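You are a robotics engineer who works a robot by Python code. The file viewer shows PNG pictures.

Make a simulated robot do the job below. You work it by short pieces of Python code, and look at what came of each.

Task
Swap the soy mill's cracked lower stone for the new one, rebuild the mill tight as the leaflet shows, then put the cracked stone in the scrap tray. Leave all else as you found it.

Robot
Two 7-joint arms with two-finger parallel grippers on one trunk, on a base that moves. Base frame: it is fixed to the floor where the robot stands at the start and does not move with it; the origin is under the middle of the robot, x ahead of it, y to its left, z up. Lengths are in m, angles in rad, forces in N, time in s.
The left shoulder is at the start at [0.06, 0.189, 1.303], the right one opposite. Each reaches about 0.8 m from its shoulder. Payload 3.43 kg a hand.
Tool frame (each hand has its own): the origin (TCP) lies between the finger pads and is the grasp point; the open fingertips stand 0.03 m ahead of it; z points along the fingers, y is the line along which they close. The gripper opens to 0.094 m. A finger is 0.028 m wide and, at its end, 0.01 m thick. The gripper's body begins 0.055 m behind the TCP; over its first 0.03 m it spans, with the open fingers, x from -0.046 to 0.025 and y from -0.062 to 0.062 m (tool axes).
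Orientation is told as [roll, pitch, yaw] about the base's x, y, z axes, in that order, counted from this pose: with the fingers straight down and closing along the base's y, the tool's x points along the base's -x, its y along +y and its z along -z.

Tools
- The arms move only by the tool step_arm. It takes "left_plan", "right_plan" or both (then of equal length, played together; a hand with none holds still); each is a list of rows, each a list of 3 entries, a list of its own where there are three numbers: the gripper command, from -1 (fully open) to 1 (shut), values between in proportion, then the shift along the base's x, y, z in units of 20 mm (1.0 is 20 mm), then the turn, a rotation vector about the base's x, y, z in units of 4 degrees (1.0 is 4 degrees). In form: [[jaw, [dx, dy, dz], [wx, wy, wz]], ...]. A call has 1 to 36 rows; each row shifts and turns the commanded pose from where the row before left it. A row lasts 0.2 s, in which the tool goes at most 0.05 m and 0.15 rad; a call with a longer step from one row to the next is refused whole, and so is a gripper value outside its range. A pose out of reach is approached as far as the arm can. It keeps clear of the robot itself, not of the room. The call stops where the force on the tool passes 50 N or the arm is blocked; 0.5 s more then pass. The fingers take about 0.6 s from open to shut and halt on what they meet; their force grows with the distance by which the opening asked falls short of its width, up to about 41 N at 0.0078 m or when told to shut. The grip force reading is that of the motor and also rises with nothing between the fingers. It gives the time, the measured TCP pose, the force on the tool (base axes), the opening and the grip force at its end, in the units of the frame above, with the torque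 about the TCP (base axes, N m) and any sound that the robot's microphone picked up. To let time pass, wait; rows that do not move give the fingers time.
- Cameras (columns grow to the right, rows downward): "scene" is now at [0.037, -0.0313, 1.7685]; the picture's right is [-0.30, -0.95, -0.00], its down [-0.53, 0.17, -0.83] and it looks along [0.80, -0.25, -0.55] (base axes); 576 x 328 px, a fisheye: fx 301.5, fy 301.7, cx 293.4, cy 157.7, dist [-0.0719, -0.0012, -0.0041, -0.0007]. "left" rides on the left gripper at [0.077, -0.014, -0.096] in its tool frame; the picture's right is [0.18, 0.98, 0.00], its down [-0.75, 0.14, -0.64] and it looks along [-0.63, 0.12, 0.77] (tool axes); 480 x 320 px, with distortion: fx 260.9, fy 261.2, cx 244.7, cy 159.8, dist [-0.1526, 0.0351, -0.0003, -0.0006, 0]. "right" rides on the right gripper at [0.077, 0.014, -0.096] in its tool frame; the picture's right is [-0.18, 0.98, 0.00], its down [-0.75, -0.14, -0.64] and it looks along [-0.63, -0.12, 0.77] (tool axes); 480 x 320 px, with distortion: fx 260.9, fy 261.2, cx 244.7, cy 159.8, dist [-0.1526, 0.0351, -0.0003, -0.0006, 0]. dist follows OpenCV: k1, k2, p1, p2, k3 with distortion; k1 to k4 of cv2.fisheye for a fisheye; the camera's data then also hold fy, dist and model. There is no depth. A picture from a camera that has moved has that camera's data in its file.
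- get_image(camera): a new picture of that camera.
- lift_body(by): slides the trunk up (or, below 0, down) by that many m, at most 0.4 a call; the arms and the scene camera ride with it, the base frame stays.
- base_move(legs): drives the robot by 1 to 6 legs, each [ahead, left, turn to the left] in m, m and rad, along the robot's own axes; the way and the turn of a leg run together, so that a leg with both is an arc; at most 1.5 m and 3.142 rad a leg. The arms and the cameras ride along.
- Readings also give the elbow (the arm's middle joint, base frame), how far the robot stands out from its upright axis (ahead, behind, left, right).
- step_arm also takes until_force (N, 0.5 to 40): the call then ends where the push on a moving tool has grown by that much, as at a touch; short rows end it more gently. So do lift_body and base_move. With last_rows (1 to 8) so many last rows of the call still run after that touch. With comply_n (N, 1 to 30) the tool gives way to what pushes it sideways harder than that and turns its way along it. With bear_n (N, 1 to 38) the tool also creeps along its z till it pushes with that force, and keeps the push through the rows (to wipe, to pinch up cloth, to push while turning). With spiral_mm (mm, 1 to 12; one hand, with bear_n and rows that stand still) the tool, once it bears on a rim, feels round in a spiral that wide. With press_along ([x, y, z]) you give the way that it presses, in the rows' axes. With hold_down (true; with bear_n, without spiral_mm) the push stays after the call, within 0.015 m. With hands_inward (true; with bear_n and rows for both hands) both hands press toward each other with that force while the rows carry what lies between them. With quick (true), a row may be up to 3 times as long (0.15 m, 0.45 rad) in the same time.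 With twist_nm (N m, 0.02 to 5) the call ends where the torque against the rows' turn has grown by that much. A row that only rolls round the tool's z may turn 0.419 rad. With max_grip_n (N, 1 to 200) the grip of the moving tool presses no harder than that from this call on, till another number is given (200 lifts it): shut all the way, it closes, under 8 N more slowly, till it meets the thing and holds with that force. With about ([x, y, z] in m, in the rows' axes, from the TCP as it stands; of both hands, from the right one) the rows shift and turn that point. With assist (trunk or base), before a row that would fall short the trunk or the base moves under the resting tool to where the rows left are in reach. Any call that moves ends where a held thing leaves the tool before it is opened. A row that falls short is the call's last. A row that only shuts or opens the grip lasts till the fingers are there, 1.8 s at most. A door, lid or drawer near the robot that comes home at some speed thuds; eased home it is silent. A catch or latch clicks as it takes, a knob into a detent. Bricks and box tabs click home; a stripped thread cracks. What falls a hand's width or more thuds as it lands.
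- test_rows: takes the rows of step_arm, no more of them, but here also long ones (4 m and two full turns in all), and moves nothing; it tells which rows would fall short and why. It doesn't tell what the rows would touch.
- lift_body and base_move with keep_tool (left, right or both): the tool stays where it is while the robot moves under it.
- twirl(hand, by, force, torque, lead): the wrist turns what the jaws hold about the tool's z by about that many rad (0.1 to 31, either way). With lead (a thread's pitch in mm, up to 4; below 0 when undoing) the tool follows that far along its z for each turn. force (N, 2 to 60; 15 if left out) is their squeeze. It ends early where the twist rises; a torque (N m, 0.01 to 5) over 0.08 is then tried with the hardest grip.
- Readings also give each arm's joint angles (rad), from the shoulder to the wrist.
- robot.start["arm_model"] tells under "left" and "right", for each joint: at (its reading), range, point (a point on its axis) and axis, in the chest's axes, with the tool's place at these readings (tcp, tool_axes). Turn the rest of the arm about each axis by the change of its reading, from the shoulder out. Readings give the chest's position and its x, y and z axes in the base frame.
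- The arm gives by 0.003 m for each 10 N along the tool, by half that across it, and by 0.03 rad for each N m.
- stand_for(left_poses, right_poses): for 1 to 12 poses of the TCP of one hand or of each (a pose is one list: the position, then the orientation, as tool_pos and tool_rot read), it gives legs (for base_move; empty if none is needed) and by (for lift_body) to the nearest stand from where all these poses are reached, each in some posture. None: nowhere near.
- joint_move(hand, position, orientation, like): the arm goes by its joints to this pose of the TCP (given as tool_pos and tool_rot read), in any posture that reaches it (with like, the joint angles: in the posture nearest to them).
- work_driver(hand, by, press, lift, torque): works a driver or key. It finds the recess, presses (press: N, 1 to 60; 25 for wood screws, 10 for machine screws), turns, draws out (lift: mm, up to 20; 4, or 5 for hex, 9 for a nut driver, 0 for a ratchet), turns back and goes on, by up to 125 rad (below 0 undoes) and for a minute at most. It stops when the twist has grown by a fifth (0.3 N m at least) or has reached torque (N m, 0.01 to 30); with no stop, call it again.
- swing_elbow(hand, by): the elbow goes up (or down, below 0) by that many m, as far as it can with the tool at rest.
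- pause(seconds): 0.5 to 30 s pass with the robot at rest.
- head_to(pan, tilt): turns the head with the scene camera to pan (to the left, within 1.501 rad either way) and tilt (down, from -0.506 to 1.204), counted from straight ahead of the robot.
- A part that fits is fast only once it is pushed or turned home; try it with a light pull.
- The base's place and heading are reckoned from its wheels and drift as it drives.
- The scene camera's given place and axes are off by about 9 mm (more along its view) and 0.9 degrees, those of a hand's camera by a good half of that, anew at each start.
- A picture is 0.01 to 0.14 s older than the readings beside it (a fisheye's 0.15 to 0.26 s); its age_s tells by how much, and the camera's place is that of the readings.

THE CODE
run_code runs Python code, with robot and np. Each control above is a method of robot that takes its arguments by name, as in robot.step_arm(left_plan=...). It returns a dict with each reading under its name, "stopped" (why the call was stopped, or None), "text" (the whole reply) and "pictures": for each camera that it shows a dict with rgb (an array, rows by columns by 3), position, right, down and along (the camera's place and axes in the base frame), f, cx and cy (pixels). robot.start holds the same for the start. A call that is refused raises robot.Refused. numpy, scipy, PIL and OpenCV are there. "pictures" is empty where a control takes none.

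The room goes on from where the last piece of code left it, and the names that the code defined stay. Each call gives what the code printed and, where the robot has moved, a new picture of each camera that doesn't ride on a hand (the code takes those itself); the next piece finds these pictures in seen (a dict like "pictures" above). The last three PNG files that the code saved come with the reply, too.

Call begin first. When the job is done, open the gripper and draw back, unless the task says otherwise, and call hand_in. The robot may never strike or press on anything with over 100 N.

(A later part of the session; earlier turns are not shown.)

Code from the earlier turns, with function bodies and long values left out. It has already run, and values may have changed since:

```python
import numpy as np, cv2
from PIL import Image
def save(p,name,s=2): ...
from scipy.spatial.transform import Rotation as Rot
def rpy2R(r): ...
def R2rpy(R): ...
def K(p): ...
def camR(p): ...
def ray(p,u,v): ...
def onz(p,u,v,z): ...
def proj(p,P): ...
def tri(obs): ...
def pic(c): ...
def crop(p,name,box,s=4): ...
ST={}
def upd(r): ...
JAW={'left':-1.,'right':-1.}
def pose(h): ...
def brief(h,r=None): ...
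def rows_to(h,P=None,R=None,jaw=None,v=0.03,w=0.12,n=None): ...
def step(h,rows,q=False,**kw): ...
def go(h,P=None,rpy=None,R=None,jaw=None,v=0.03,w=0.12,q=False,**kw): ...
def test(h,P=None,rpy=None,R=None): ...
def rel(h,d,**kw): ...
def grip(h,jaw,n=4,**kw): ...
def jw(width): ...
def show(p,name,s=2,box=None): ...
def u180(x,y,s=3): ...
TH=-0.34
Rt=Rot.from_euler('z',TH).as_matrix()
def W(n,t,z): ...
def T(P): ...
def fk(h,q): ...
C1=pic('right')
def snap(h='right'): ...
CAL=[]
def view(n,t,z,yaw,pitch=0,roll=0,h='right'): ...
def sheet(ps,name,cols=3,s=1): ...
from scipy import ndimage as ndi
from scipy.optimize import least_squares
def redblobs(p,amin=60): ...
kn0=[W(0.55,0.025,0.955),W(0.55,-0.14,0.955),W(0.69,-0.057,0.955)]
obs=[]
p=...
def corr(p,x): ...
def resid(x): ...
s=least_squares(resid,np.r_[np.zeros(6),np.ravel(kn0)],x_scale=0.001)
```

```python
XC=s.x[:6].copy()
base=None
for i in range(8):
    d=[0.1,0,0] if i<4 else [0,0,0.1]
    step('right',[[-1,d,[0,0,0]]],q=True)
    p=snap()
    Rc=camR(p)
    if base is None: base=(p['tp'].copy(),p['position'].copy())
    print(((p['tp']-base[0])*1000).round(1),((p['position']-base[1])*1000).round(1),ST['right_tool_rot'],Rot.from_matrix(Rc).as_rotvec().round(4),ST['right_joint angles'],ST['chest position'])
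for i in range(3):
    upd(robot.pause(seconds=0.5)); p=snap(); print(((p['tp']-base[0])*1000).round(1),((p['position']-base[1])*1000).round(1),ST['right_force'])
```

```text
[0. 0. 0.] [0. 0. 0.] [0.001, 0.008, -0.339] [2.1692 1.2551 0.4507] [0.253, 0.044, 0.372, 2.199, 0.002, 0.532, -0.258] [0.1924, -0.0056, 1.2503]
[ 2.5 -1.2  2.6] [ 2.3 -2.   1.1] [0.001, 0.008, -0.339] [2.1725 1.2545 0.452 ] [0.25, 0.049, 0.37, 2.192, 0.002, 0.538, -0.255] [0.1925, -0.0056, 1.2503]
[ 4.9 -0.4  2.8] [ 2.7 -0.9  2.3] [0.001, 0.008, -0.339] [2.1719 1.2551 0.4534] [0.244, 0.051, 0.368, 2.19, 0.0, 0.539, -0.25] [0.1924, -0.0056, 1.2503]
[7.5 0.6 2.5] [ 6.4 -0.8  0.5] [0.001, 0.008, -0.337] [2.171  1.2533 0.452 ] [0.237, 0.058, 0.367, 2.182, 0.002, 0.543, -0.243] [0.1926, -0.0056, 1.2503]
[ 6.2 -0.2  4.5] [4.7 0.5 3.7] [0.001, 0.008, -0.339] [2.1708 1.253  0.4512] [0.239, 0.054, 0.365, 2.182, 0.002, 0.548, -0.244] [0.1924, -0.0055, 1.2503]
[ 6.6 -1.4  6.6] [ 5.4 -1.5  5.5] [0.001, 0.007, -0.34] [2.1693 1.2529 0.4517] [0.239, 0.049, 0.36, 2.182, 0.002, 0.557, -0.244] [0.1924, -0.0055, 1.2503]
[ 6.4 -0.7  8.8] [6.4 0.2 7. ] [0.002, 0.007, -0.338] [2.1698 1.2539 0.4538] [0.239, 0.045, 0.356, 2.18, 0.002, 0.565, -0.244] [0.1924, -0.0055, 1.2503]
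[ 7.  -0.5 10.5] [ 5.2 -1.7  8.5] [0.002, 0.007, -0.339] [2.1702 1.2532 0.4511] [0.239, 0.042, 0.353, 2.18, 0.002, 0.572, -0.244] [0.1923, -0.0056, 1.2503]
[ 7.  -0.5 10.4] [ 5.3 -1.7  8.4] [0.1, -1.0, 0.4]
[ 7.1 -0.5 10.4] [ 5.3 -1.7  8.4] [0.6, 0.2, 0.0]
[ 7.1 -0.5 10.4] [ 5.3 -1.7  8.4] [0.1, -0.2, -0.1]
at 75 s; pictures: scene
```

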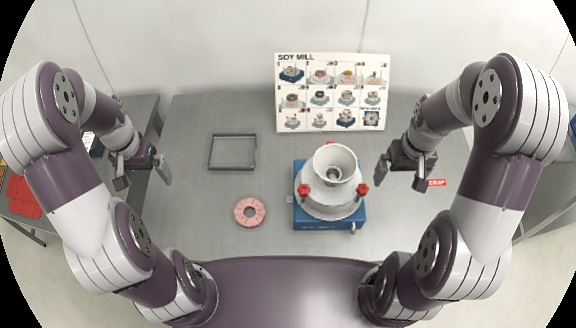

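```python
EST={}
def reset_est(h): EST[h]=[np.array(ST[h+'_tool_pos'],float),rpy2R(ST[h+'_tool_rot'])]
for h in('left','right'): reset_est(h)
def pose(h): return EST[h][0].copy(),EST[h][1].copy()
def brief(h,r=None):
    P=T(ST[h+'_tool_pos']); E=T(EST[h][0]); rp=R2rpy(Rt.T@rpy2R(ST[h+'_tool_rot']))
    s=f"t={ST['time']} {h[0]} ntz={P.round(4)} est={E.round(4)} rpy={rp.round(3)} F={T(ST[h+'_force']).round(1)} M={T(ST[h+'_moment']).round(2)} w={ST[h+'_grip_width']} gf={ST[h+'_grip_force']}"
    if r is not None and r['stopped']: s+=' STOP:'+str(r['stopped'])
    if r is not None:
        for l in r['text'].split('\n'):
            if not any(l.startswith(k) for k in ['time','left_','right_','trunk travel','robot x','stands out','chest','head pan','right joints allow','left joints allow']): s+='\n   | '+l
    print(s)
def step(h,rows,q=False,**kw):
    for i in range(0,len(rows),36):
        ch=rows[i:i+36]
        r=upd(robot.step_arm(**{h+'_plan':ch},**kw))
        JAW[h]=ch[-1][0]
        d=np.sum([x[1] for x in ch],0)*0.02
        pe=EST[h][0]+d; pm=np.array(ST[h+'_tool_pos'])
        short='out of reach' in r['text']
        special=r['stopped'] or short or any(k in kw for k in('bear_n','comply_n','about'))
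        g=0.6 if np.linalg.norm(d)>0.04 or np.abs([x[2] for x in ch]).sum()>5 else 0.35
        if special or np.linalg.norm(pm-pe)>0.004: g=1
        EST[h]=[pe+g*(pm-pe),rpy2R(ST[h+'_tool_rot'])]
        if r['stopped'] or short: break
    if not q or r['stopped'] or short: brief(h,r)
    r['short']=short
    return r
def RT(yaw=0,pitch=0,roll=0): return Rot.from_euler('z',TH+yaw).as_matrix()@rpy2R([roll,pitch,0])
def mv(n=None,t=None,z=None,yaw=None,pitch=0,roll=0,h='right',fine=0,**kw):
    c=T(pose(h)[0]); tg=W(c[0] if n is None else n,c[1] if t is None else t,c[2] if z is None else z)
    R=None if yaw is None else RT(yaw,pitch,roll)
    q=kw.pop('q',False)
    r=go(h,tg,R=R,q=q or fine>0,**kw)
    for i in range(fine):
        if r['stopped'] or r['short']: break
        r=go(h,tg,R=R,q=q or i<fine-1)
    return r
CAMT={'right':(np.mean([(p['position']-p['tp'])@p['tR'] for p in CAL],0),Rot.from_matrix([p['tR'].T@camR(p) for p in CAL]).mean().as_matrix())}
def snap(h='right'):
    p=pic(h); p['tp'],p['tR']=pose(h); p['raw']=(p['position'].copy(),camR(p)); p['h']=h
    return recal(p)
def recal(p):
    if p.get('h','right')!='right': return p
    pos,Rc=p['raw']
    pos=0.5*pos+0.5*(p['tp']+p['tR']@CAMT['right'][0])
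    q=dict(p); q['position']=pos; q['right'],q['down'],q['along']=Rc.T
    return corr(q,XC)
for p in CAL: p['raw']=(p['position'].copy(),camR(p))
MC=np.array([0.6095,-0.0664])
mv(0.58,-0.27,1.10,yaw=1.3,q=True)
mv(0.60,-0.22,1.0,yaw=1.4,pitch=-0.6)
D1=snap();show(D1,'d1.png',3)
```

```text
t=79.8 r ntz=[ 0.5992 -0.2223  1.0027] est=[ 0.5995 -0.2214  1.0016] rpy=[ 1.000e-03 -5.940e-01  1.398e+00] F=[ 0.1 -0.7 -0.3] M=[-0.02  0.02  0.02] w=0.094 gf=0.1
at 80 s; pictures: scene, d1.png
```

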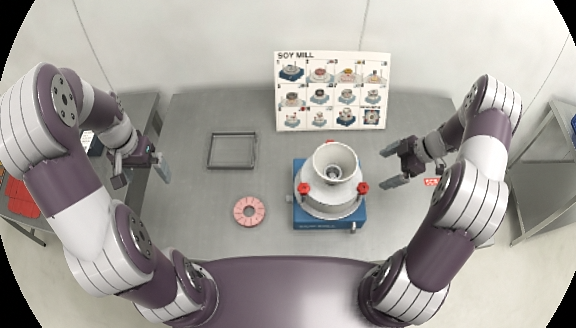

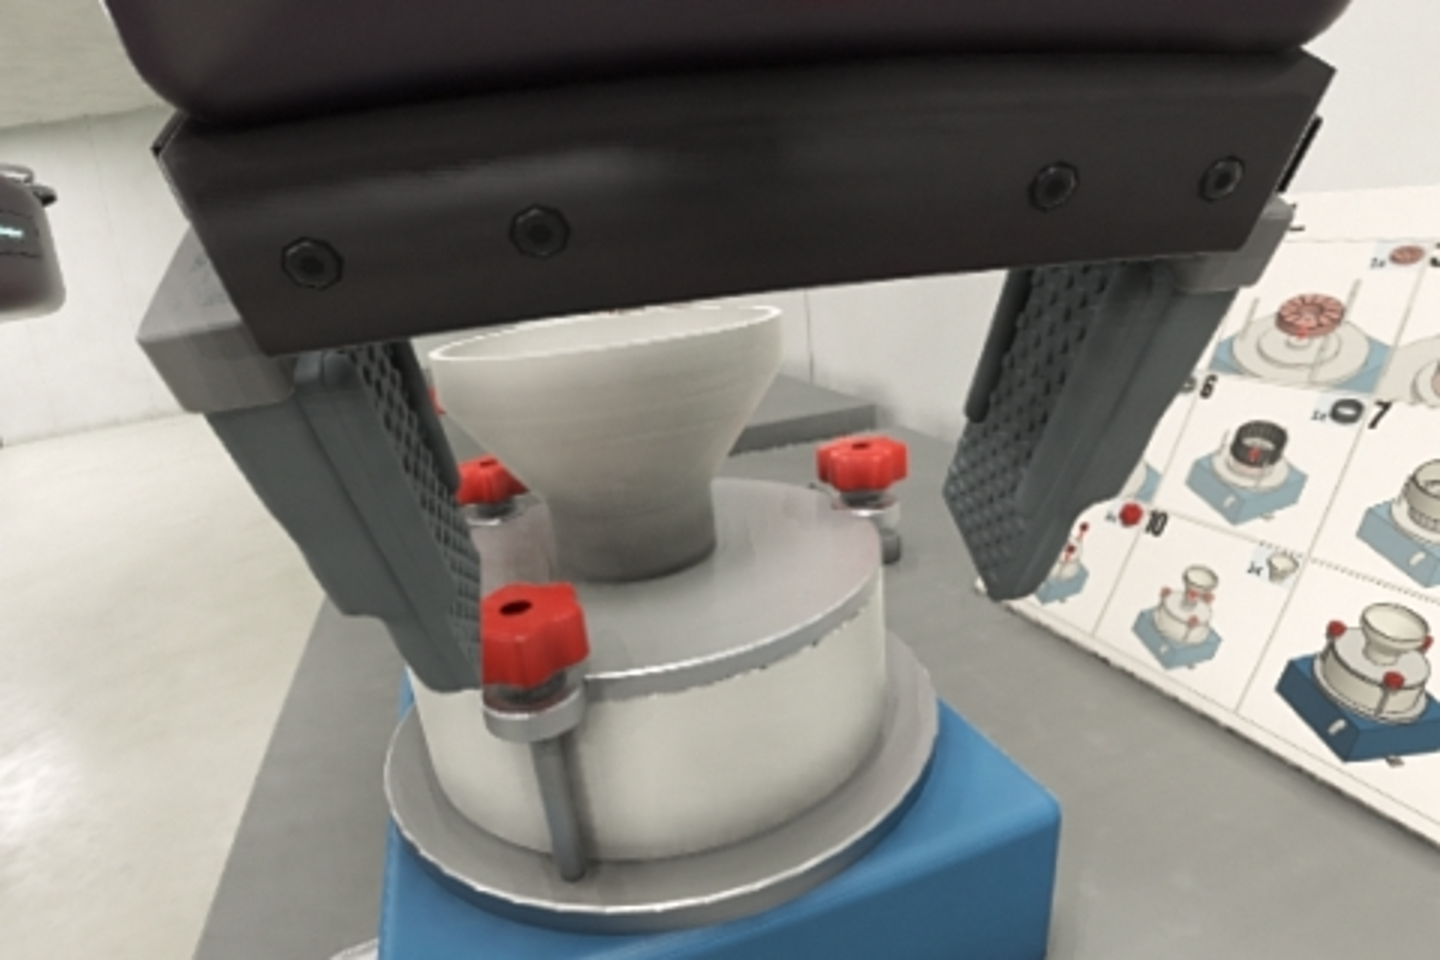

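```python
def axis_sil(p,u,v,c=None):
    c=MC if c is None else c
    o=T(p['position']);d=T(ray(p,u,v)); s=((np.array(c)-o[:2])@d[:2])/(d[:2]@d[:2]); X=o+s*d
    return round(float(np.linalg.norm(X[:2]-c)),4),round(float(X[2]),4)
def on_cyl(p,u,v,r,c=None,far=False):
    c=MC if c is None else c
    o=T(p['position']);d=T(ray(p,u,v)); oc=o[:2]-c
    a=d[:2]@d[:2];b=2*oc@d[:2];cc=oc@oc-r*r;s=(-b+(1 if far else -1)*np.sqrt(b*b-4*a*cc))/(2*a)
    return (o+s*d).round(4)
def u180(x,y,s=3): return (480-(x+0.5)/s-0.5,320-(y+0.5)/s-0.5)
for n,xy in dict(rimR=(780,310),rimL=(430,355),rimR2=(780,360),coneR=(712,485),neckR=(715,545),neckL=(556,560),neckL2=(547,505),lidR=(881,540),houR=(886,700),plateR=(938,715),plateL=(385,770)).items():
    print(n,axis_sil(D1,*u180(*xy)))
K0=np.array([0.5625,0.0158]);K1=np.array([0.5619,-0.1483]);K2=np.array([0.7041,-0.0668])
for n,xy in dict(k2topR=(905,448),k2botR=(907,475),k2L=(817,460),k2Lb=(820,480),earR=(900,505),earRb=(900,525),hub=(885,495),hubL=(840,498)).items(): print(n,axis_sil(D1,*u180(*xy),K2))
for n,xy in dict(top=(515,607),sb=(573,872),sL=(545,800),sR=(572,795)).items(): print(n,axis_sil(D1,*u180(*xy),K1))
print(on_cyl(D1,*u180(700,660),0.084),on_cyl(D1,*u180(700,683),0.084),on_cyl(D1,*u180(720,845),0.083),on_cyl(D1,*u180(640,580),0.028))
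def circ(c,r,z,n=90): 
    a=np.linspace(0,2*np.pi,n); return np.array([W(c[0]+r*np.cos(x),c[1]+r*np.sin(x),z) for x in a])
def overlay(p,items,name=None,s=3,box=None,rot=False):
    im=cv2.resize(p['rgb'],None,fx=s,fy=s,interpolation=cv2.INTER_CUBIC)
    for j,P in enumerate(items):
        col=[(0,255,0),(255,0,255),(0,160,255),(255,140,0)][j%4]
        for u,v in proj(p,P):
            if abs(u)<2000 and abs(v)<2000: cv2.circle(im,(int(round((u+.5)*s-.5)),int(round((v+.5)*s-.5))),1,col,-1)
    if box: im=im[box[1]*s:box[3]*s,box[0]*s:box[2]*s]
    if rot: im=im[::-1,::-1]
    if name: Image.fromarray(np.ascontiguousarray(im)).save(name)
    return im
```

```text
rimR (0.0589, 1.0154)
rimL (0.0603, 1.0148)
rimR2 (0.0576, 0.9985)
coneR (0.0298, 0.9551)
neckR (0.0286, 0.9319)
neckL (0.0303, 0.9349)
neckL2 (0.0302, 0.9561)
lidR (0.0884, 0.9347)
houR (0.0886, 0.87)
plateR (0.1075, 0.8688)
plateL (0.1053, 0.881)
k2topR (0.0165, 0.9551)
k2botR (0.017, 0.944)
k2L (0.0183, 0.952)
k2Lb (0.0176, 0.9436)
earR (0.0139, 0.9314)
earRb (0.0136, 0.9229)
hub (0.008, 0.9358)
hubL (0.01, 0.9354)
top (0.0008, 0.9564)
sb (0.0004, 0.8697)
sL (0.0036, 0.8973)
sR (0.004, 0.8967)
[ 0.6068 -0.1504  0.9303] [ 0.606  -0.1503  0.9232] [ 0.6063 -0.1493  0.8646] [ 0.6037 -0.0938  0.9329]
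at 80 s; pictures: none, as the robot has not moved
```

```python
mv(0.56,-0.32,1.05,yaw=0.8,q=True)
mv(0.52,-0.40,0.98,yaw=0,q=True)
E1=snap()
mv(0.52,-0.40,0.84,yaw=0,fine=1)
E2=snap()
def touch(d,F=3,h='right',st=0.002,**kw):
    d=np.array(d,float); n=int(min(36,max(1,np.ceil(np.linalg.norm(d)/st))))
    return step(h,[[JAW[h],(Rt@d/n/0.02).tolist(),[0,0,0]]]*n,until_force=F,**kw)
r=touch([0,0,-0.05],F=3)
upd(robot.pause(seconds=0.5)); brief('right')
mv(z=0.9,q=True)
sheet([E1,E2],'e.png',2,1.5)
```

```text
t=86.8 r ntz=[ 0.5212 -0.4012  0.8406] est=[ 0.5204 -0.4004  0.8402] rpy=[0.002 0.001 0.003] F=[-0.7  1.4 -0.7] M=[ 0.01 -0.01 -0.01] w=0.094 gf=0.1
t=90.8 r ntz=[ 0.5205 -0.4     0.8111] est=[ 0.5205 -0.4     0.8111] rpy=[0.    0.001 0.003] F=[-0.3  0.4 -0.3] M=[-0.05  0.    0.01] w=0.094 gf=0.0 STOP:stopped in row 17 (right hand): the force on the tool changed by as much as was asked; the commanded pose now lies on the row's line, as far along as the tool got
   | stopped in row 17 (right hand): the force on the tool changed by as much as was asked; the commanded pose now lies on the row's line, as far along as the tool got
t=91.3 r ntz=[ 0.5205 -0.3999  0.8112] est=[ 0.5205 -0.4     0.8111] rpy=[0.002 0.001 0.003] F=[ 0.8 -0.1  0.3] M=[-0.03 -0.01  0.  ] w=0.094 gf=0.1
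at 92 s; pictures: scene, e.png
```

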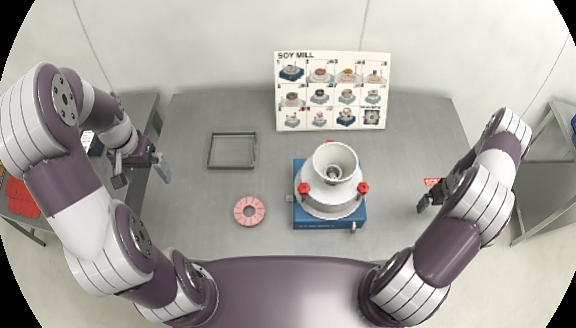

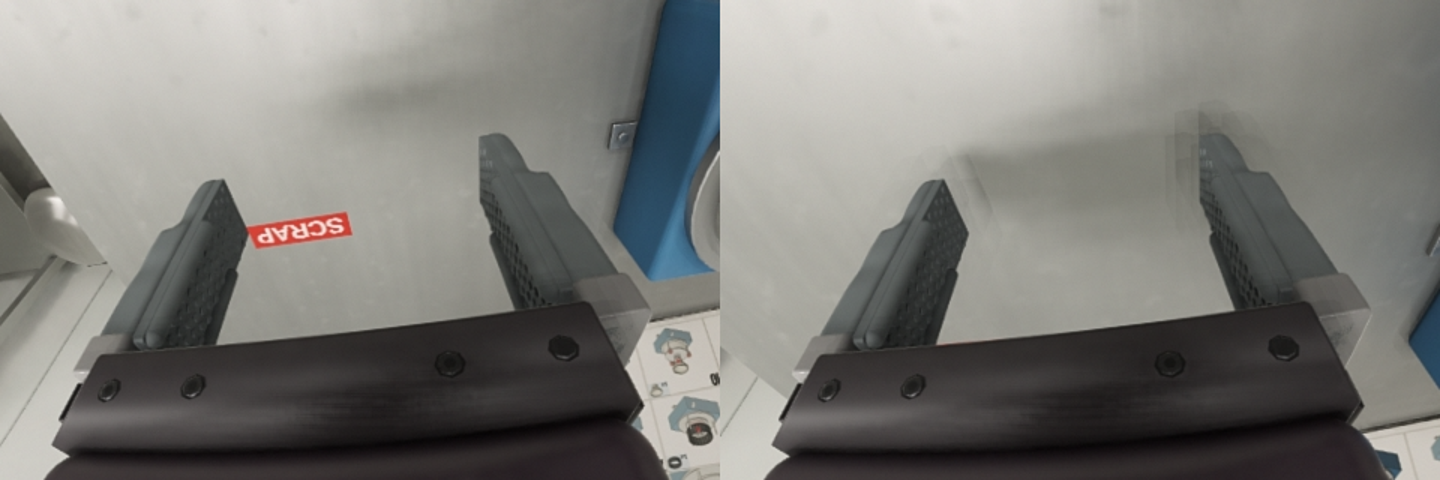

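```python
ZT=0.780
def corners_label(p,guess):
    a=p['rgb'].astype(float); m=(a[...,0]>1.35*a[...,1])&(a[...,0]>1.35*a[...,2])
    m=ndi.binary_closing(m,iterations=2); m=ndi.binary_fill_holes(m); l,n=ndi.label(m)
    best=None
    for i in range(1,n+1):
        ys,xs=np.nonzero(l==i)
        if len(xs)>100 and np.hypot(xs.mean()-guess[0],ys.mean()-guess[1])<25: best=(xs.mean(),ys.mean(),len(xs))
    return best
lab=onz(E1,200,153,ZT); print(T(lab))
obsL=[]
for i,p in enumerate(CAL+[E1]):
    q=recal(p); uv=proj(q,lab)[0]; b=corners_label(q,uv); print(i,uv.round(1),b)
    if b and i in(0,1,2): obsL.append((i,b[0],b[1]))
def rawp(p):
    pos,Rc=p['raw']; q=dict(p); q['position']=0.5*pos+0.5*(p['tp']+p['tR']@CAMT['right'][0]); q['right'],q['down'],q['along']=Rc.T; return q
ALL=[rawp(p) for p in CAL+[E1]]
b=corners_label(E1,(200,153)); obsL.append((len(CAL),b[0],b[1]))
def resid(x):
    out=[]
    for i,k,u,v in obs: out+=list(proj(corr(ALL[i],x[:6]),x[6+3*k:9+3*k])[0]-[u,v])
    for i,u,v in obsL: out+=list(0.7*(proj(corr(ALL[i],x[:6]),[x[15],x[16],ZT+0.0005])[0]-[u,v]))
    return np.r_[out,x[:3]/0.004*0.6,x[3:6]/0.008*0.6]
s=least_squares(resid,np.r_[XC,np.ravel(kn0),lab[:2]],x_scale=0.001)
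print(s.x[:6].round(4)); print(s.fun[:-6].reshape(-1,2).round(1).tolist())
KN=np.array([T(s.x[6+3*k:9+3*k]) for k in range(3)]);print(KN.round(4),KN.mean(0))
print((np.sqrt(np.diag(np.linalg.inv(s.jac.T@s.jac)))*0.6).round(4))
for n,uv in dict(stone=(382,32),tray1=(368,110),tray2=(445,102),tray3=(430,154)).items(): print(n,T(onz(recal(CAL[1]),*uv,ZT+0.015)).round(3))
```

```text
[ 0.66190073 -0.48595615  0.78      ]
0 [ 55.5 100.4] (np.float64(54.40918580375783), np.float64(101.02087682672234), 479)
1 [ 72.  133.6] (np.float64(72.46172839506173), np.float64(134.0), 405)
2 [168.3 213.1] (np.float64(168.4099099099099), np.float64(213.57207207207207), 222)
3 [277.4 210.5] (np.float64(277.4432432432432), np.float64(208.6216216216216), 185)
4 [363.6 180. ] None
5 [24.4 -0.5] (np.float64(37.540983606557376), np.float64(8.276346604215457), 427)
6 [   9.7 -515.1] None
7 [ 455.3 -606. ] None
8 [ 121.2 -653.2] None
9 [116.5 133.1] (np.float64(111.59193954659949), np.float64(134.4433249370277), 397)
10 [200. 153.] (np.float64(199.67970882620565), np.float64(153.22383985441311), 1099)
[ 0.0044 -0.0026 -0.0012  0.0004  0.0104 -0.0011]
[[0.5, -0.4], [-0.0, 0.7], [-0.7, 0.6], [-0.5, -0.1], [-0.3, -0.4], [-0.2, 0.0], [0.0, -0.4], [0.2, -0.2], [0.8, 1.0], [-0.5, -0.0], [0.2, 0.7], [0.6, -0.4], [0.5, -0.4], [-0.1, -0.2], [0.1, -0.2], [-0.5, -0.5], [0.4, -0.0], [-0.5, 0.1], [0.0, -0.0], [0.0, -0.1]]
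[[ 0.5627  0.0152  0.9502]
 [ 0.5614 -0.1485  0.9499]
 [ 0.7035 -0.0678  0.9505]] [ 0.60918375 -0.06706641  0.95018711]
[0.0014 0.0022 0.0021 0.0041 0.004  0.0029 0.0005 0.0005 0.0029 0.0004
 0.0004 0.0027 0.0006 0.0006 0.0029 0.0018 0.002 ]
stone [0.556 0.183 0.795]
tray1 [0.711 0.171 0.795]
tray2 [0.715 0.344 0.795]
tray3 [0.859 0.349 0.795]
at 92 s; pictures: none, as the robot has not moved
```

```python
XC=s.x[:6].copy(); MC=np.array([0.6093,-0.0668])
CAL=[recal(p) for p in CAL]; D1=recal(D1)
def edgefit(ps,c,r,z,pol=0,rng=3,free=(1,1,1,1),iters=3,mask=None,verbose=True,thr=6):
    x=np.array([c[0],c[1],r,z],float); fr=np.array(free,bool)
    ang=np.linspace(0,2*np.pi,120,endpoint=False)
    def pts(x,dr=0): return np.c_[x[0]+(x[2]+dr)*np.cos(ang),x[1]+(x[2]+dr)*np.sin(ang),np.full(len(ang),x[3])]@Rt.T
    for it in range(iters):
        data=[]
        for p in ps:
            g=ndi.gaussian_filter(p['rgb'].astype(float),(0.6,0.6,0))
            uv=proj(p,pts(x)); tg=np.roll(uv,-1,0)-np.roll(uv,1,0); nn=np.c_[tg[:,1],-tg[:,0]]; nn/=np.linalg.norm(nn,axis=1)[:,None]
            nn*=np.sign(((proj(p,pts(x,0.001))-uv)*nn).sum(1))[:,None]
            ss=np.arange(-rng-.5,rng+.51,0.25)
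            S=uv[:,None]+ss[None,:,None]*nn[:,None]
            I=np.stack([ndi.map_coordinates(g[...,k],[S[...,1],S[...,0]],order=1,mode='nearest') for k in range(3)],-1)
            G=I[:,4:]-I[:,:-4]; sc=ss[2:-2]
            G=np.linalg.norm(G,axis=-1)/1.732 if pol==0 else pol*G.mean(-1)
            j=G.argmax(1); ok=(G.max(1)>thr)&(j>0)&(j<len(sc)-1)&(uv[:,0]>4)&(uv[:,0]<475)&(uv[:,1]>4)&(uv[:,1]<315)
            ui=np.clip(uv.round().astype(int),0,[479,319])
            ok&=~p.get('gm',GM)[ui[:,1],ui[:,0]]
            if mask is not None: ok&=mask(p,ang)
            data.append((p,ok,uv+sc[j][:,None]*nn,nn))
        def f(y):
            xx=x.copy();xx[fr]=y
            return np.concatenate([((proj(p,pts(xx))-e)*nn).sum(1)[ok] for p,ok,e,nn in data])
        so=least_squares(f,x[fr],loss='cauchy',f_scale=0.5,x_scale=0.001); x[fr]=so.x
    if verbose: print('fit c,r,z',x.round(4),'n',len(so.fun),'med',np.median(abs(so.fun)).round(2))
    return x
GM=np.zeros((320,480),np.uint8)
cv2.fillPoly(GM,[np.array([[40,235],[62,218],[105,148],[138,115],[154,117],[170,155],[152,226],[340,204],[316,135],[316,86],[340,86],[372,112],[392,180],[440,186],[440,320],[0,320]])],1); GM=GM.astype(bool)
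x=edgefit(CAL[:9],MC,0.057,1.015,pol=1,rng=3)
x2=edgefit(CAL[:9],MC,0.060,1.015,pol=-1,rng=2)
sheet([overlay(p,[circ(x[:2],x[2],x[3]),circ(x2[:2],x2[2],x2[3])],s=1) for p in CAL[:9]],'o.png')
overlay(CAL[0],[circ(x[:2],x[2],x[3]),circ(x2[:2],x2[2],x2[3])],'o2.png',s=5,box=(130,0,330,150))
```

```text
fit c,r,z [ 0.6091 -0.0674  0.0563  1.0159] n 1010 med 0.25
fit c,r,z [ 0.609  -0.0674  0.0598  1.0162] n 963 med 0.49
at 92 s; pictures: o.png, o2.png
```

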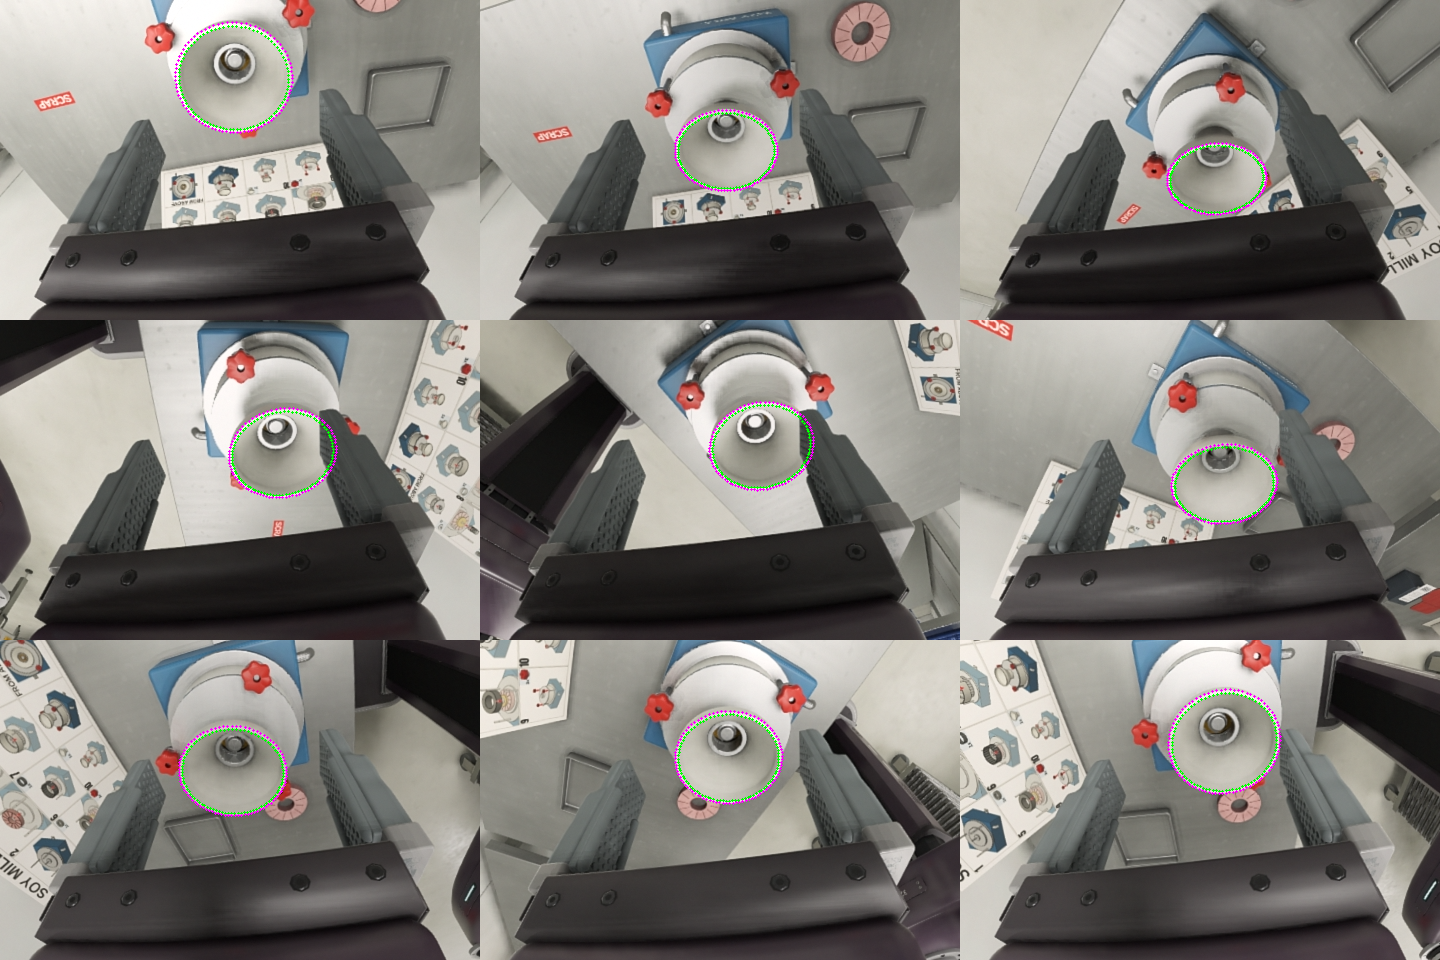

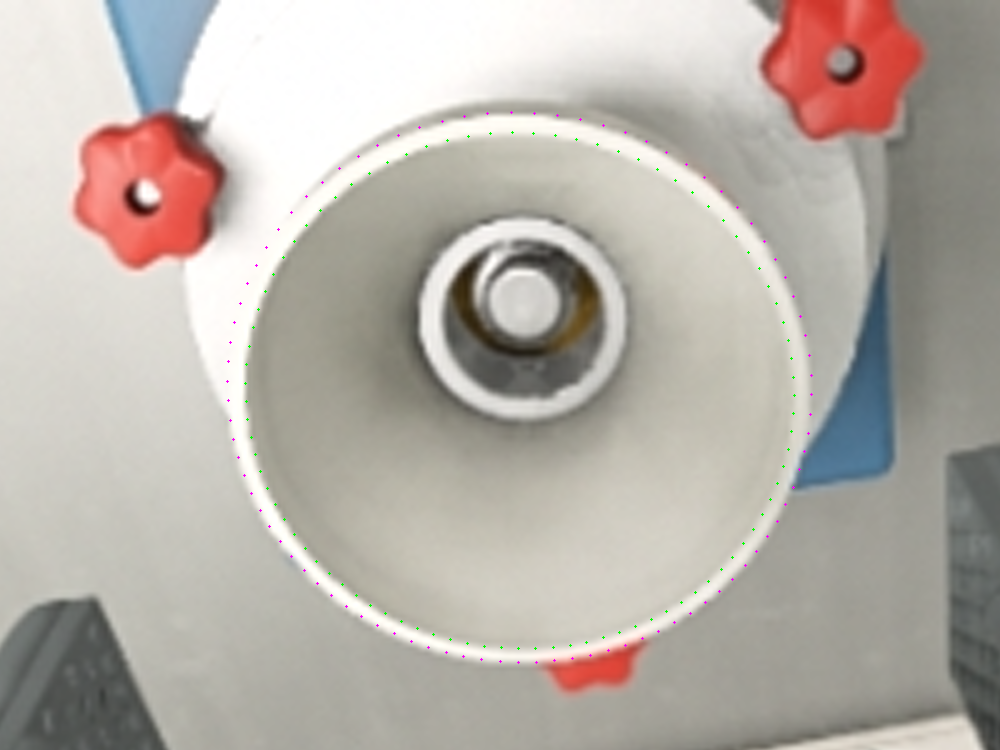

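```python
MC=np.array([0.6092,-0.0672])
mv(0.55,-0.30,1.08,yaw=0,jaw=jw(0.022),q=True)
mv(MC[0],MC[1]-0.0571,1.07,yaw=0,fine=2)
P1=snap()
r=touch([0,0,-0.038],F=4)
P2=snap()
sheet([P1,P2],'e.png',2,1.5)
```

```text
t=97.8 r ntz=[ 0.6085 -0.1235  1.07  ] est=[ 0.609 -0.124  1.07 ] rpy=[-0.002  0.001 -0.006] F=[ 0.6 -0.2  0.1] M=[0.01 0.03 0.  ] w=0.022 gf=0.1
t=102.0 r ntz=[ 0.6081 -0.1247  1.0306] est=[ 0.6087 -0.1243  1.0315] rpy=[-0.002  0.001 -0.006] F=[0.3 1.2 0.5] M=[-0.    0.01  0.  ] w=0.022 gf=0.1
at 102 s; pictures: scene, e.png
```

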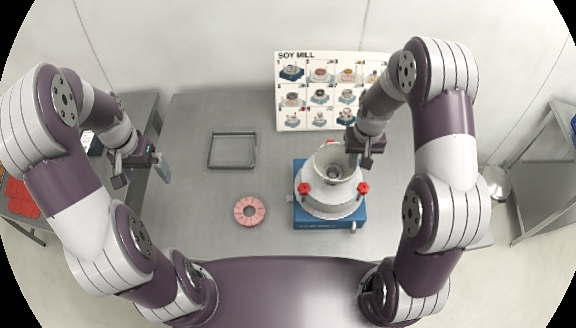

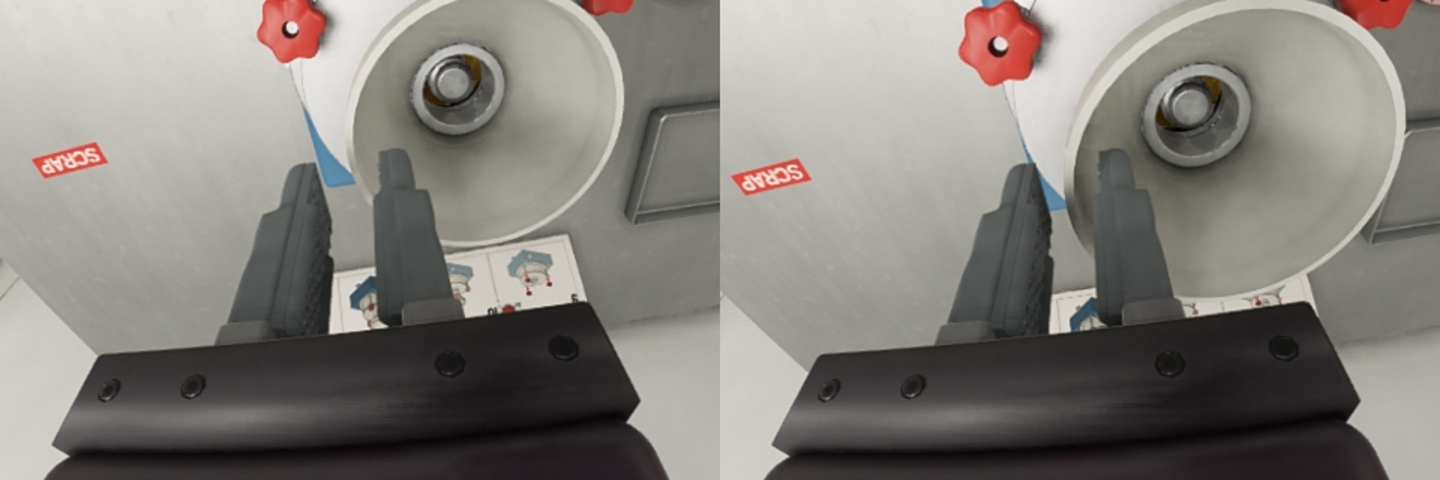

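```python
def fmean(h='right',s=0.6):
    upd(robot.pause(seconds=s)); return T(ST[h+'_force']).round(2),T(ST[h+'_moment']).round(3)
print(fmean())
r=grip('right',1,n=5)
print(fmean())
LOG={'hopper_pick':T(pose('right')[0])}
G0=snap()
r=touch([0,0,0.035],F=10)
print(fmean())
G1=snap()
sheet([G0,G1],'e.png',2,1.5)
```

```text
(array([0.18, 0.7 , 0.2 ]), array([0.006, 0.013, 0.03 ]))
t=103.9 r ntz=[ 0.6081 -0.1245  1.0309] est=[ 0.6085 -0.1244  1.0313] rpy=[-0.002  0.002 -0.006] F=[ 0.1 -0.2  0.2] M=[-0.02 -0.01 -0.01] w=0.0039 gf=41.1
(array([-0.56, -0.52,  1.2 ]), array([-0.009, -0.003,  0.03 ]))
t=108.5 r ntz=[ 0.6091 -0.1243  1.065 ] est=[ 0.6087 -0.1243  1.0658] rpy=[-0.003  0.002 -0.006] F=[-0.2  0.2 -0.7] M=[-0.05 -0.02 -0.01] w=0.0039 gf=41.0
(array([-0.25, -0.19, -0.7 ]), array([-0.042,  0.028, -0.01 ]))
at 109 s; pictures: scene, e.png
```

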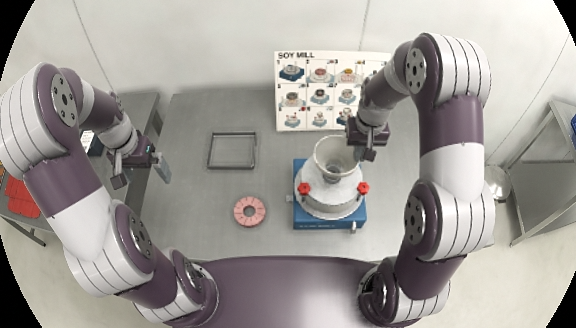

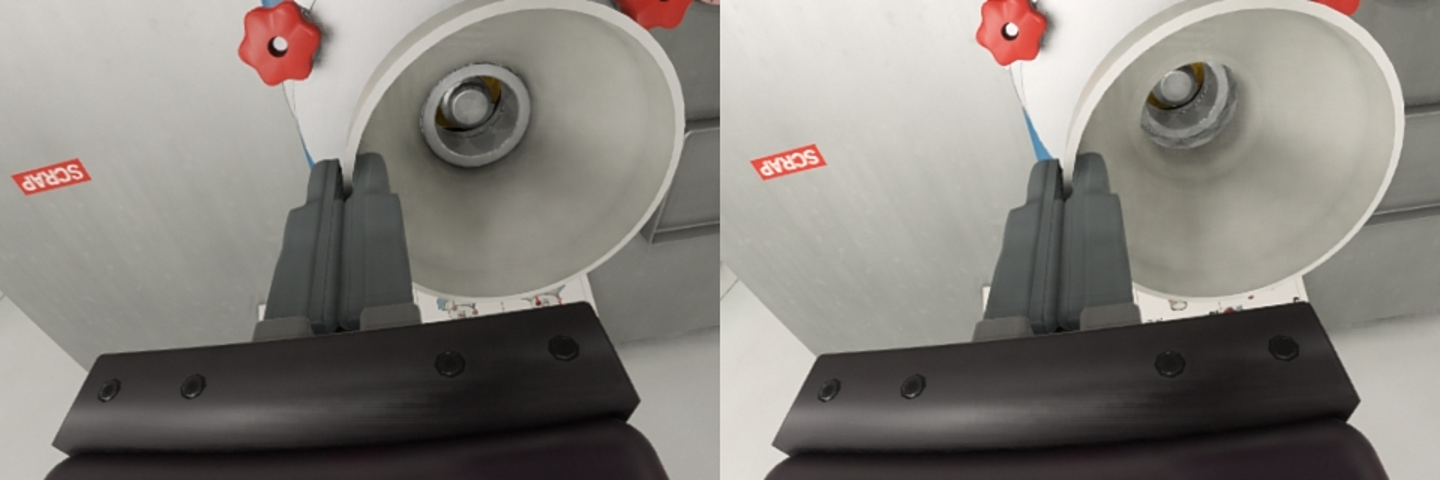

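```python
print('edge',T(onz(CAL[2],100,100,ZT)).round(3),T(onz(CAL[2],160,5,ZT)).round(3),T(onz(CAL[3],150,20,ZT)).round(3),'right edge',T(onz(E1,35,110,ZT)).round(3))
mv(z=1.085,q=True)
mv(0.50,-0.45,1.07,q=True)
mv(0.475,-0.61,0.97,q=True)
mv(0.475,-0.61,0.895,fine=1)
r=touch([0,0,-0.03],F=3)
LOG['hopper_place']=T(pose('right')[0])
print(fmean())
G2=snap();save(G2,'e.png')
```

```text
edge [ 0.379 -0.26   0.78 ] [ 0.392 -0.034  0.78 ] [0.408 0.016 0.78 ] right edge [ 0.545 -0.696  0.78 ]
t=116.5 r ntz=[ 0.4745 -0.6098  0.8954] est=[ 0.4748 -0.6099  0.8951] rpy=[-0.002  0.002 -0.006] F=[-0.6 -0.2  0.3] M=[-0.03 -0.03 -0.01] w=0.0039 gf=41.4
t=119.1 r ntz=[ 0.4747 -0.6105  0.8771] est=[ 0.4747 -0.6105  0.8771] rpy=[-0.002  0.002 -0.006] F=[-0.1 -0.9 -1.2] M=[-0.06  0.02  0.01] w=0.0039 gf=41.3 STOP:stopped in row 11 (right hand): the force on the tool changed by as much as was asked; the commanded pose now lies on the row's line, as far along as the tool got
   | stopped in row 11 (right hand): the force on the tool changed by as much as was asked; the commanded pose now lies on the row's line, as far along as the tool got
(array([-0.18, -0.7 , -0.2 ]), array([-0.067,  0.008, -0.01 ]))
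at 120 s; pictures: scene, e.png
```

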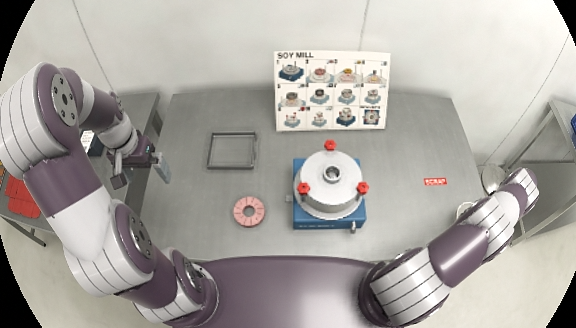

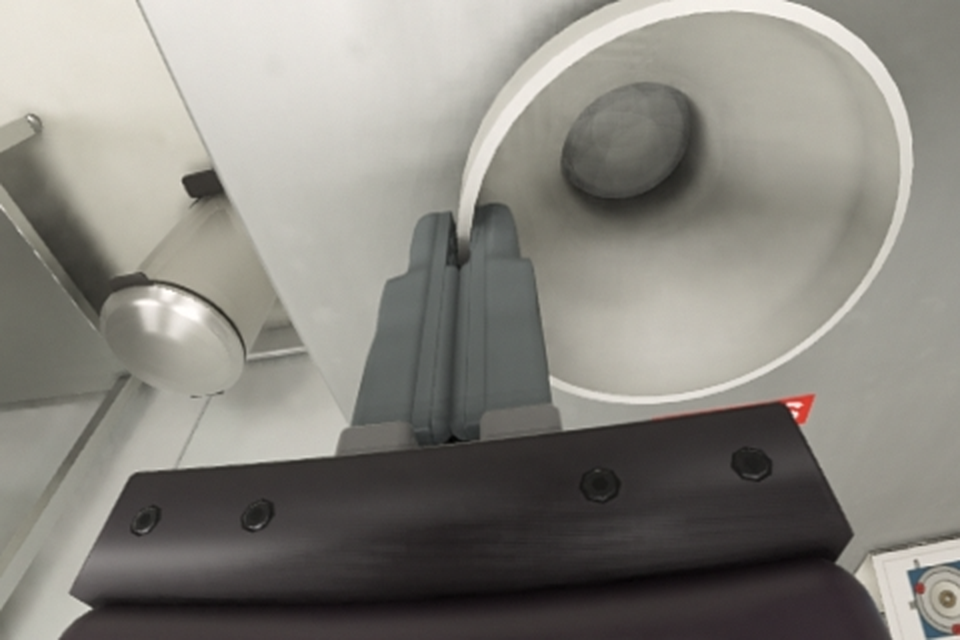

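```python
grip('right',jw(0.022),n=4,q=True)
mv(z=0.93,q=True,v=0.015)
H1=snap()
mv(0.48,-0.52,1.0,q=True,jaw=jw(0.06))
mv(0.5,0.45,1.12,yaw=0,h='left',q=True)
mv(0.52,-0.25,1.07,q=True)
V=[view(0.60,-0.067,1.10,0),view(0.54,-0.148,1.03,0),view(0.69,-0.067,1.03,0)]
sheet([H1]+V,'e.png',2,1.6)
```

```text
at 134 s; pictures: scene, e.png
```

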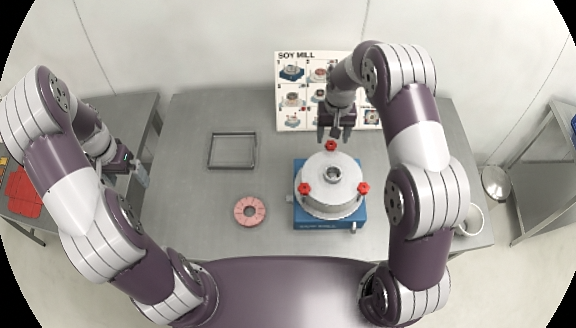

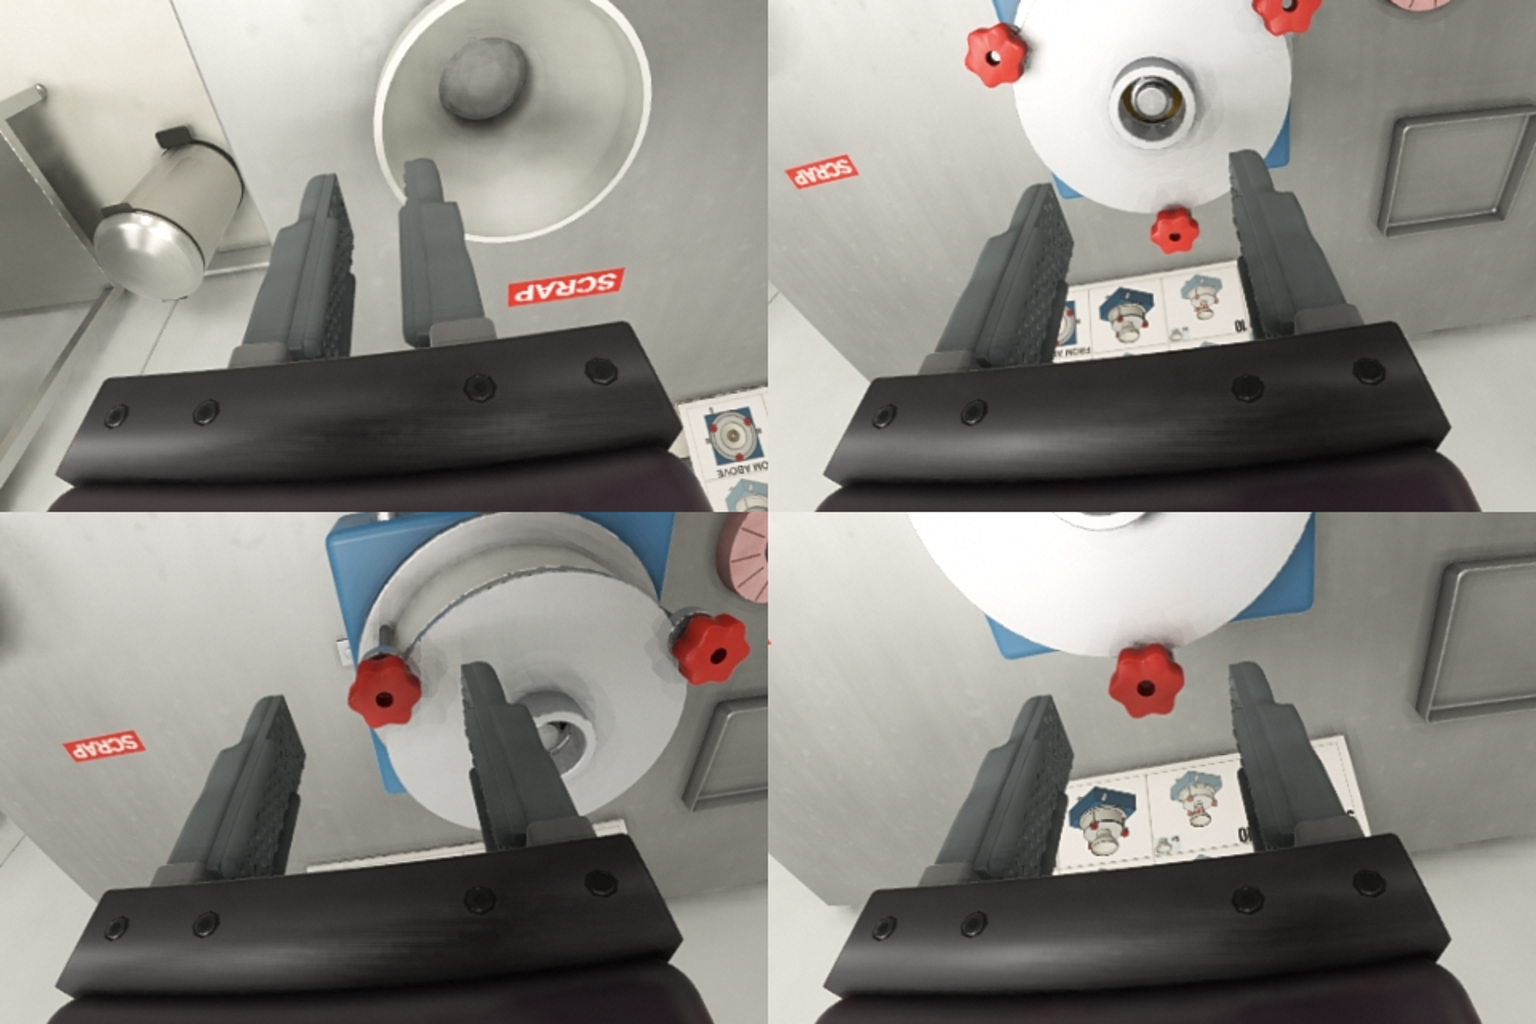

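```python
def topdown(p,c,z,half=0.03,res=0.0002):
    g=np.arange(-half,half+res/2,res); N,Tt=np.meshgrid(c[0]-g,c[1]-g,indexing='ij')
    P=np.stack([N,Tt,np.full_like(N,z)],-1).reshape(-1,3)@Rt.T
    uv=proj(p,P).reshape(len(g),len(g),2).astype(np.float32)
    return cv2.remap(p['rgb'],uv[...,0],uv[...,1],cv2.INTER_CUBIC),N,Tt
def knob(p,c,z):
    im,N,Tt=topdown(p,c,z,0.03); a=im.astype(float)
    m=(a[...,0]>1.6*a[...,1])&(a[...,0]>1.5*a[...,2])&(a[...,0]>50); m=ndi.binary_fill_holes(m)
    l,n=ndi.label(m); m=l==np.argmax(np.bincount(l.ravel())[1:])+1
    cn,ct=N[m].mean(),Tt[m].mean(); Z=(N[m]-cn)+1j*(Tt[m]-ct)
    ph=np.angle((Z**6).sum())/6
    return np.array([cn,ct]),ph,np.sqrt(m.sum()/np.pi)*0.0002,im
ims=[]
for p,k in [(V[0],1),(V[1],1),(V[0],2),(V[2],2),(V[1],0),(CAL[3],0)]:
    c,ph,rr,im=knob(p,KN[k,:2],0.950); print(k,c.round(4),round(ph,3),round(rr,4)); ims.append(im)
Image.fromarray(np.hstack(ims)).save('e.png')
xc=edgefit([V[0]],MC,0.025,0.956,pol=0,rng=3,free=(1,1,1,0))
```

```text
1 [ 0.5622 -0.1491] 0.511 0.0175
1 [ 0.5611 -0.1495] 0.511 0.018
2 [ 0.7048 -0.0682] -0.521 0.019
2 [ 0.7042 -0.0674] 0.506 0.0179
0 [0.5621 0.0131] -0.494 0.0197
0 [0.5629 0.0137] 0.512 0.0167
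fit c,r,z [ 0.6093 -0.067   0.0253  0.956 ] n 99 med 0.24
at 134 s; pictures: e.png
```

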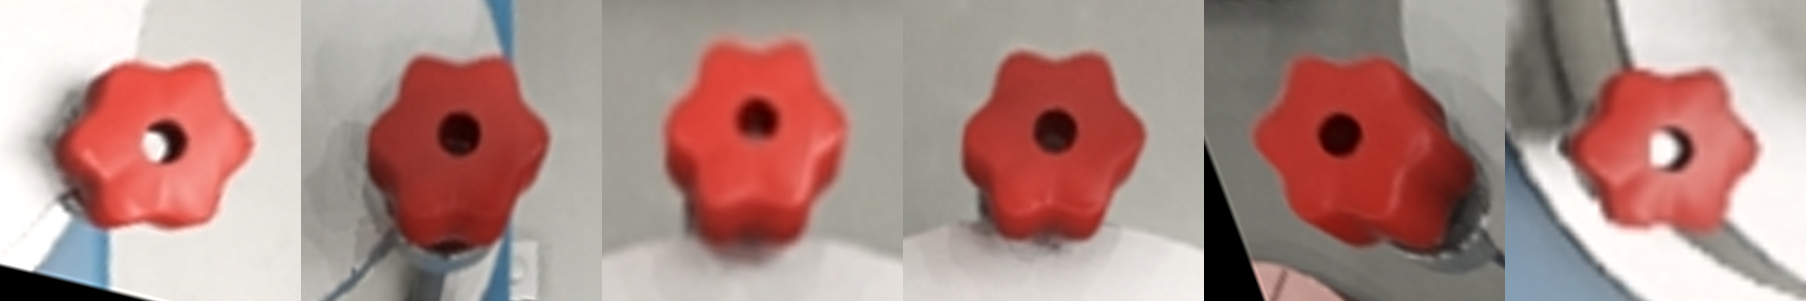

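```python
KP=np.array([[0.5625,0.0150],[0.5614,-0.1490],[0.7040,-0.0676]])
mv(*KP[1],1.02,yaw=-0.535,jaw=jw(0.046),fine=1)
r=touch([0,0,-0.047],F=4)
Q0=snap()
grip('right',1,n=4); print(fmean())
def turn(a,h='right',st=0.1,dz=0,**kw):
    n=int(np.ceil(abs(a)/st))
    return step(h,[[JAW[h],[0,0,dz/n/0.02],[0,0,a/n/np.radians(4)]]]*n,**kw)
for i in range(6):
    turn(0.04,st=0.04)
Q1=snap()
sheet([Q0,Q1],'e.png',2,1.5)
```

```text
t=136.8 r ntz=[ 0.5604 -0.1505  1.0199] est=[ 0.561  -0.1495  1.02  ] rpy=[-0.001  0.008 -0.534] F=[ 0.   0.5 -1.4] M=[-0.01  0.06  0.  ] w=0.046 gf=0.1
t=141.9 r ntz=[ 0.5591 -0.1497  0.9727] est=[ 0.5599 -0.1496  0.9728] rpy=[-0.001  0.008 -0.534] F=[0.9 1.2 0.4] M=[ 0.05 -0.02 -0.02] w=0.046 gf=0.0
t=143.1 r ntz=[ 0.5613 -0.1469  0.9713] est=[ 0.5604 -0.1487  0.9723] rpy=[-0.004  0.003 -0.534] F=[0.6 1.1 0.2] M=[ 0.03 -0.04 -0.01] w=0.0294 gf=41.2
(array([ 0.37,  2.25, -0.2 ]), array([-0.016, -0.016,  0.01 ]))
t=144.3 r ntz=[ 0.5612 -0.1469  0.9713] est=[ 0.5607 -0.1481  0.9719] rpy=[-0.004  0.004 -0.497] F=[-0.1  2.4 -0.3] M=[ 0.04 -0.03 -0.11] w=0.0294 gf=41.3
t=144.8 r ntz=[ 0.5612 -0.1469  0.9713] est=[ 0.5609 -0.1477  0.9717] rpy=[-0.005  0.003 -0.453] F=[ 0.3  1.7 -0.2] M=[ 0.04 -0.05 -0.08] w=0.0294 gf=40.6
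t=145.3 r ntz=[ 0.5613 -0.147   0.9713] est=[ 0.561  -0.1475  0.9716] rpy=[-0.005  0.003 -0.414] F=[ 0.3  1.2 -0.2] M=[ 0.03 -0.04 -0.09] w=0.0294 gf=41.2
t=145.9 r ntz=[ 0.5613 -0.147   0.9713] est=[ 0.5611 -0.1473  0.9715] rpy=[-0.005  0.004 -0.375] F=[-0.1  1.8  0. ] M=[ 0.05 -0.01 -0.14] w=0.0294 gf=40.9
t=146.4 r ntz=[ 0.5613 -0.147   0.9713] est=[ 0.5612 -0.1472  0.9714] rpy=[-0.006  0.003 -0.335] F=[ 0.9  2.1 -0.3] M=[ 0.03 -0.03 -0.11] w=0.0294 gf=41.0
t=147.0 r ntz=[ 0.5612 -0.1471  0.9713] est=[ 0.5612 -0.1472  0.9714] rpy=[-0.005  0.003 -0.295] F=[ 0.   2.6 -1. ] M=[ 0.04 -0.09 -0.09] w=0.0294 gf=41.1
at 147 s; pictures: scene, e.png
```

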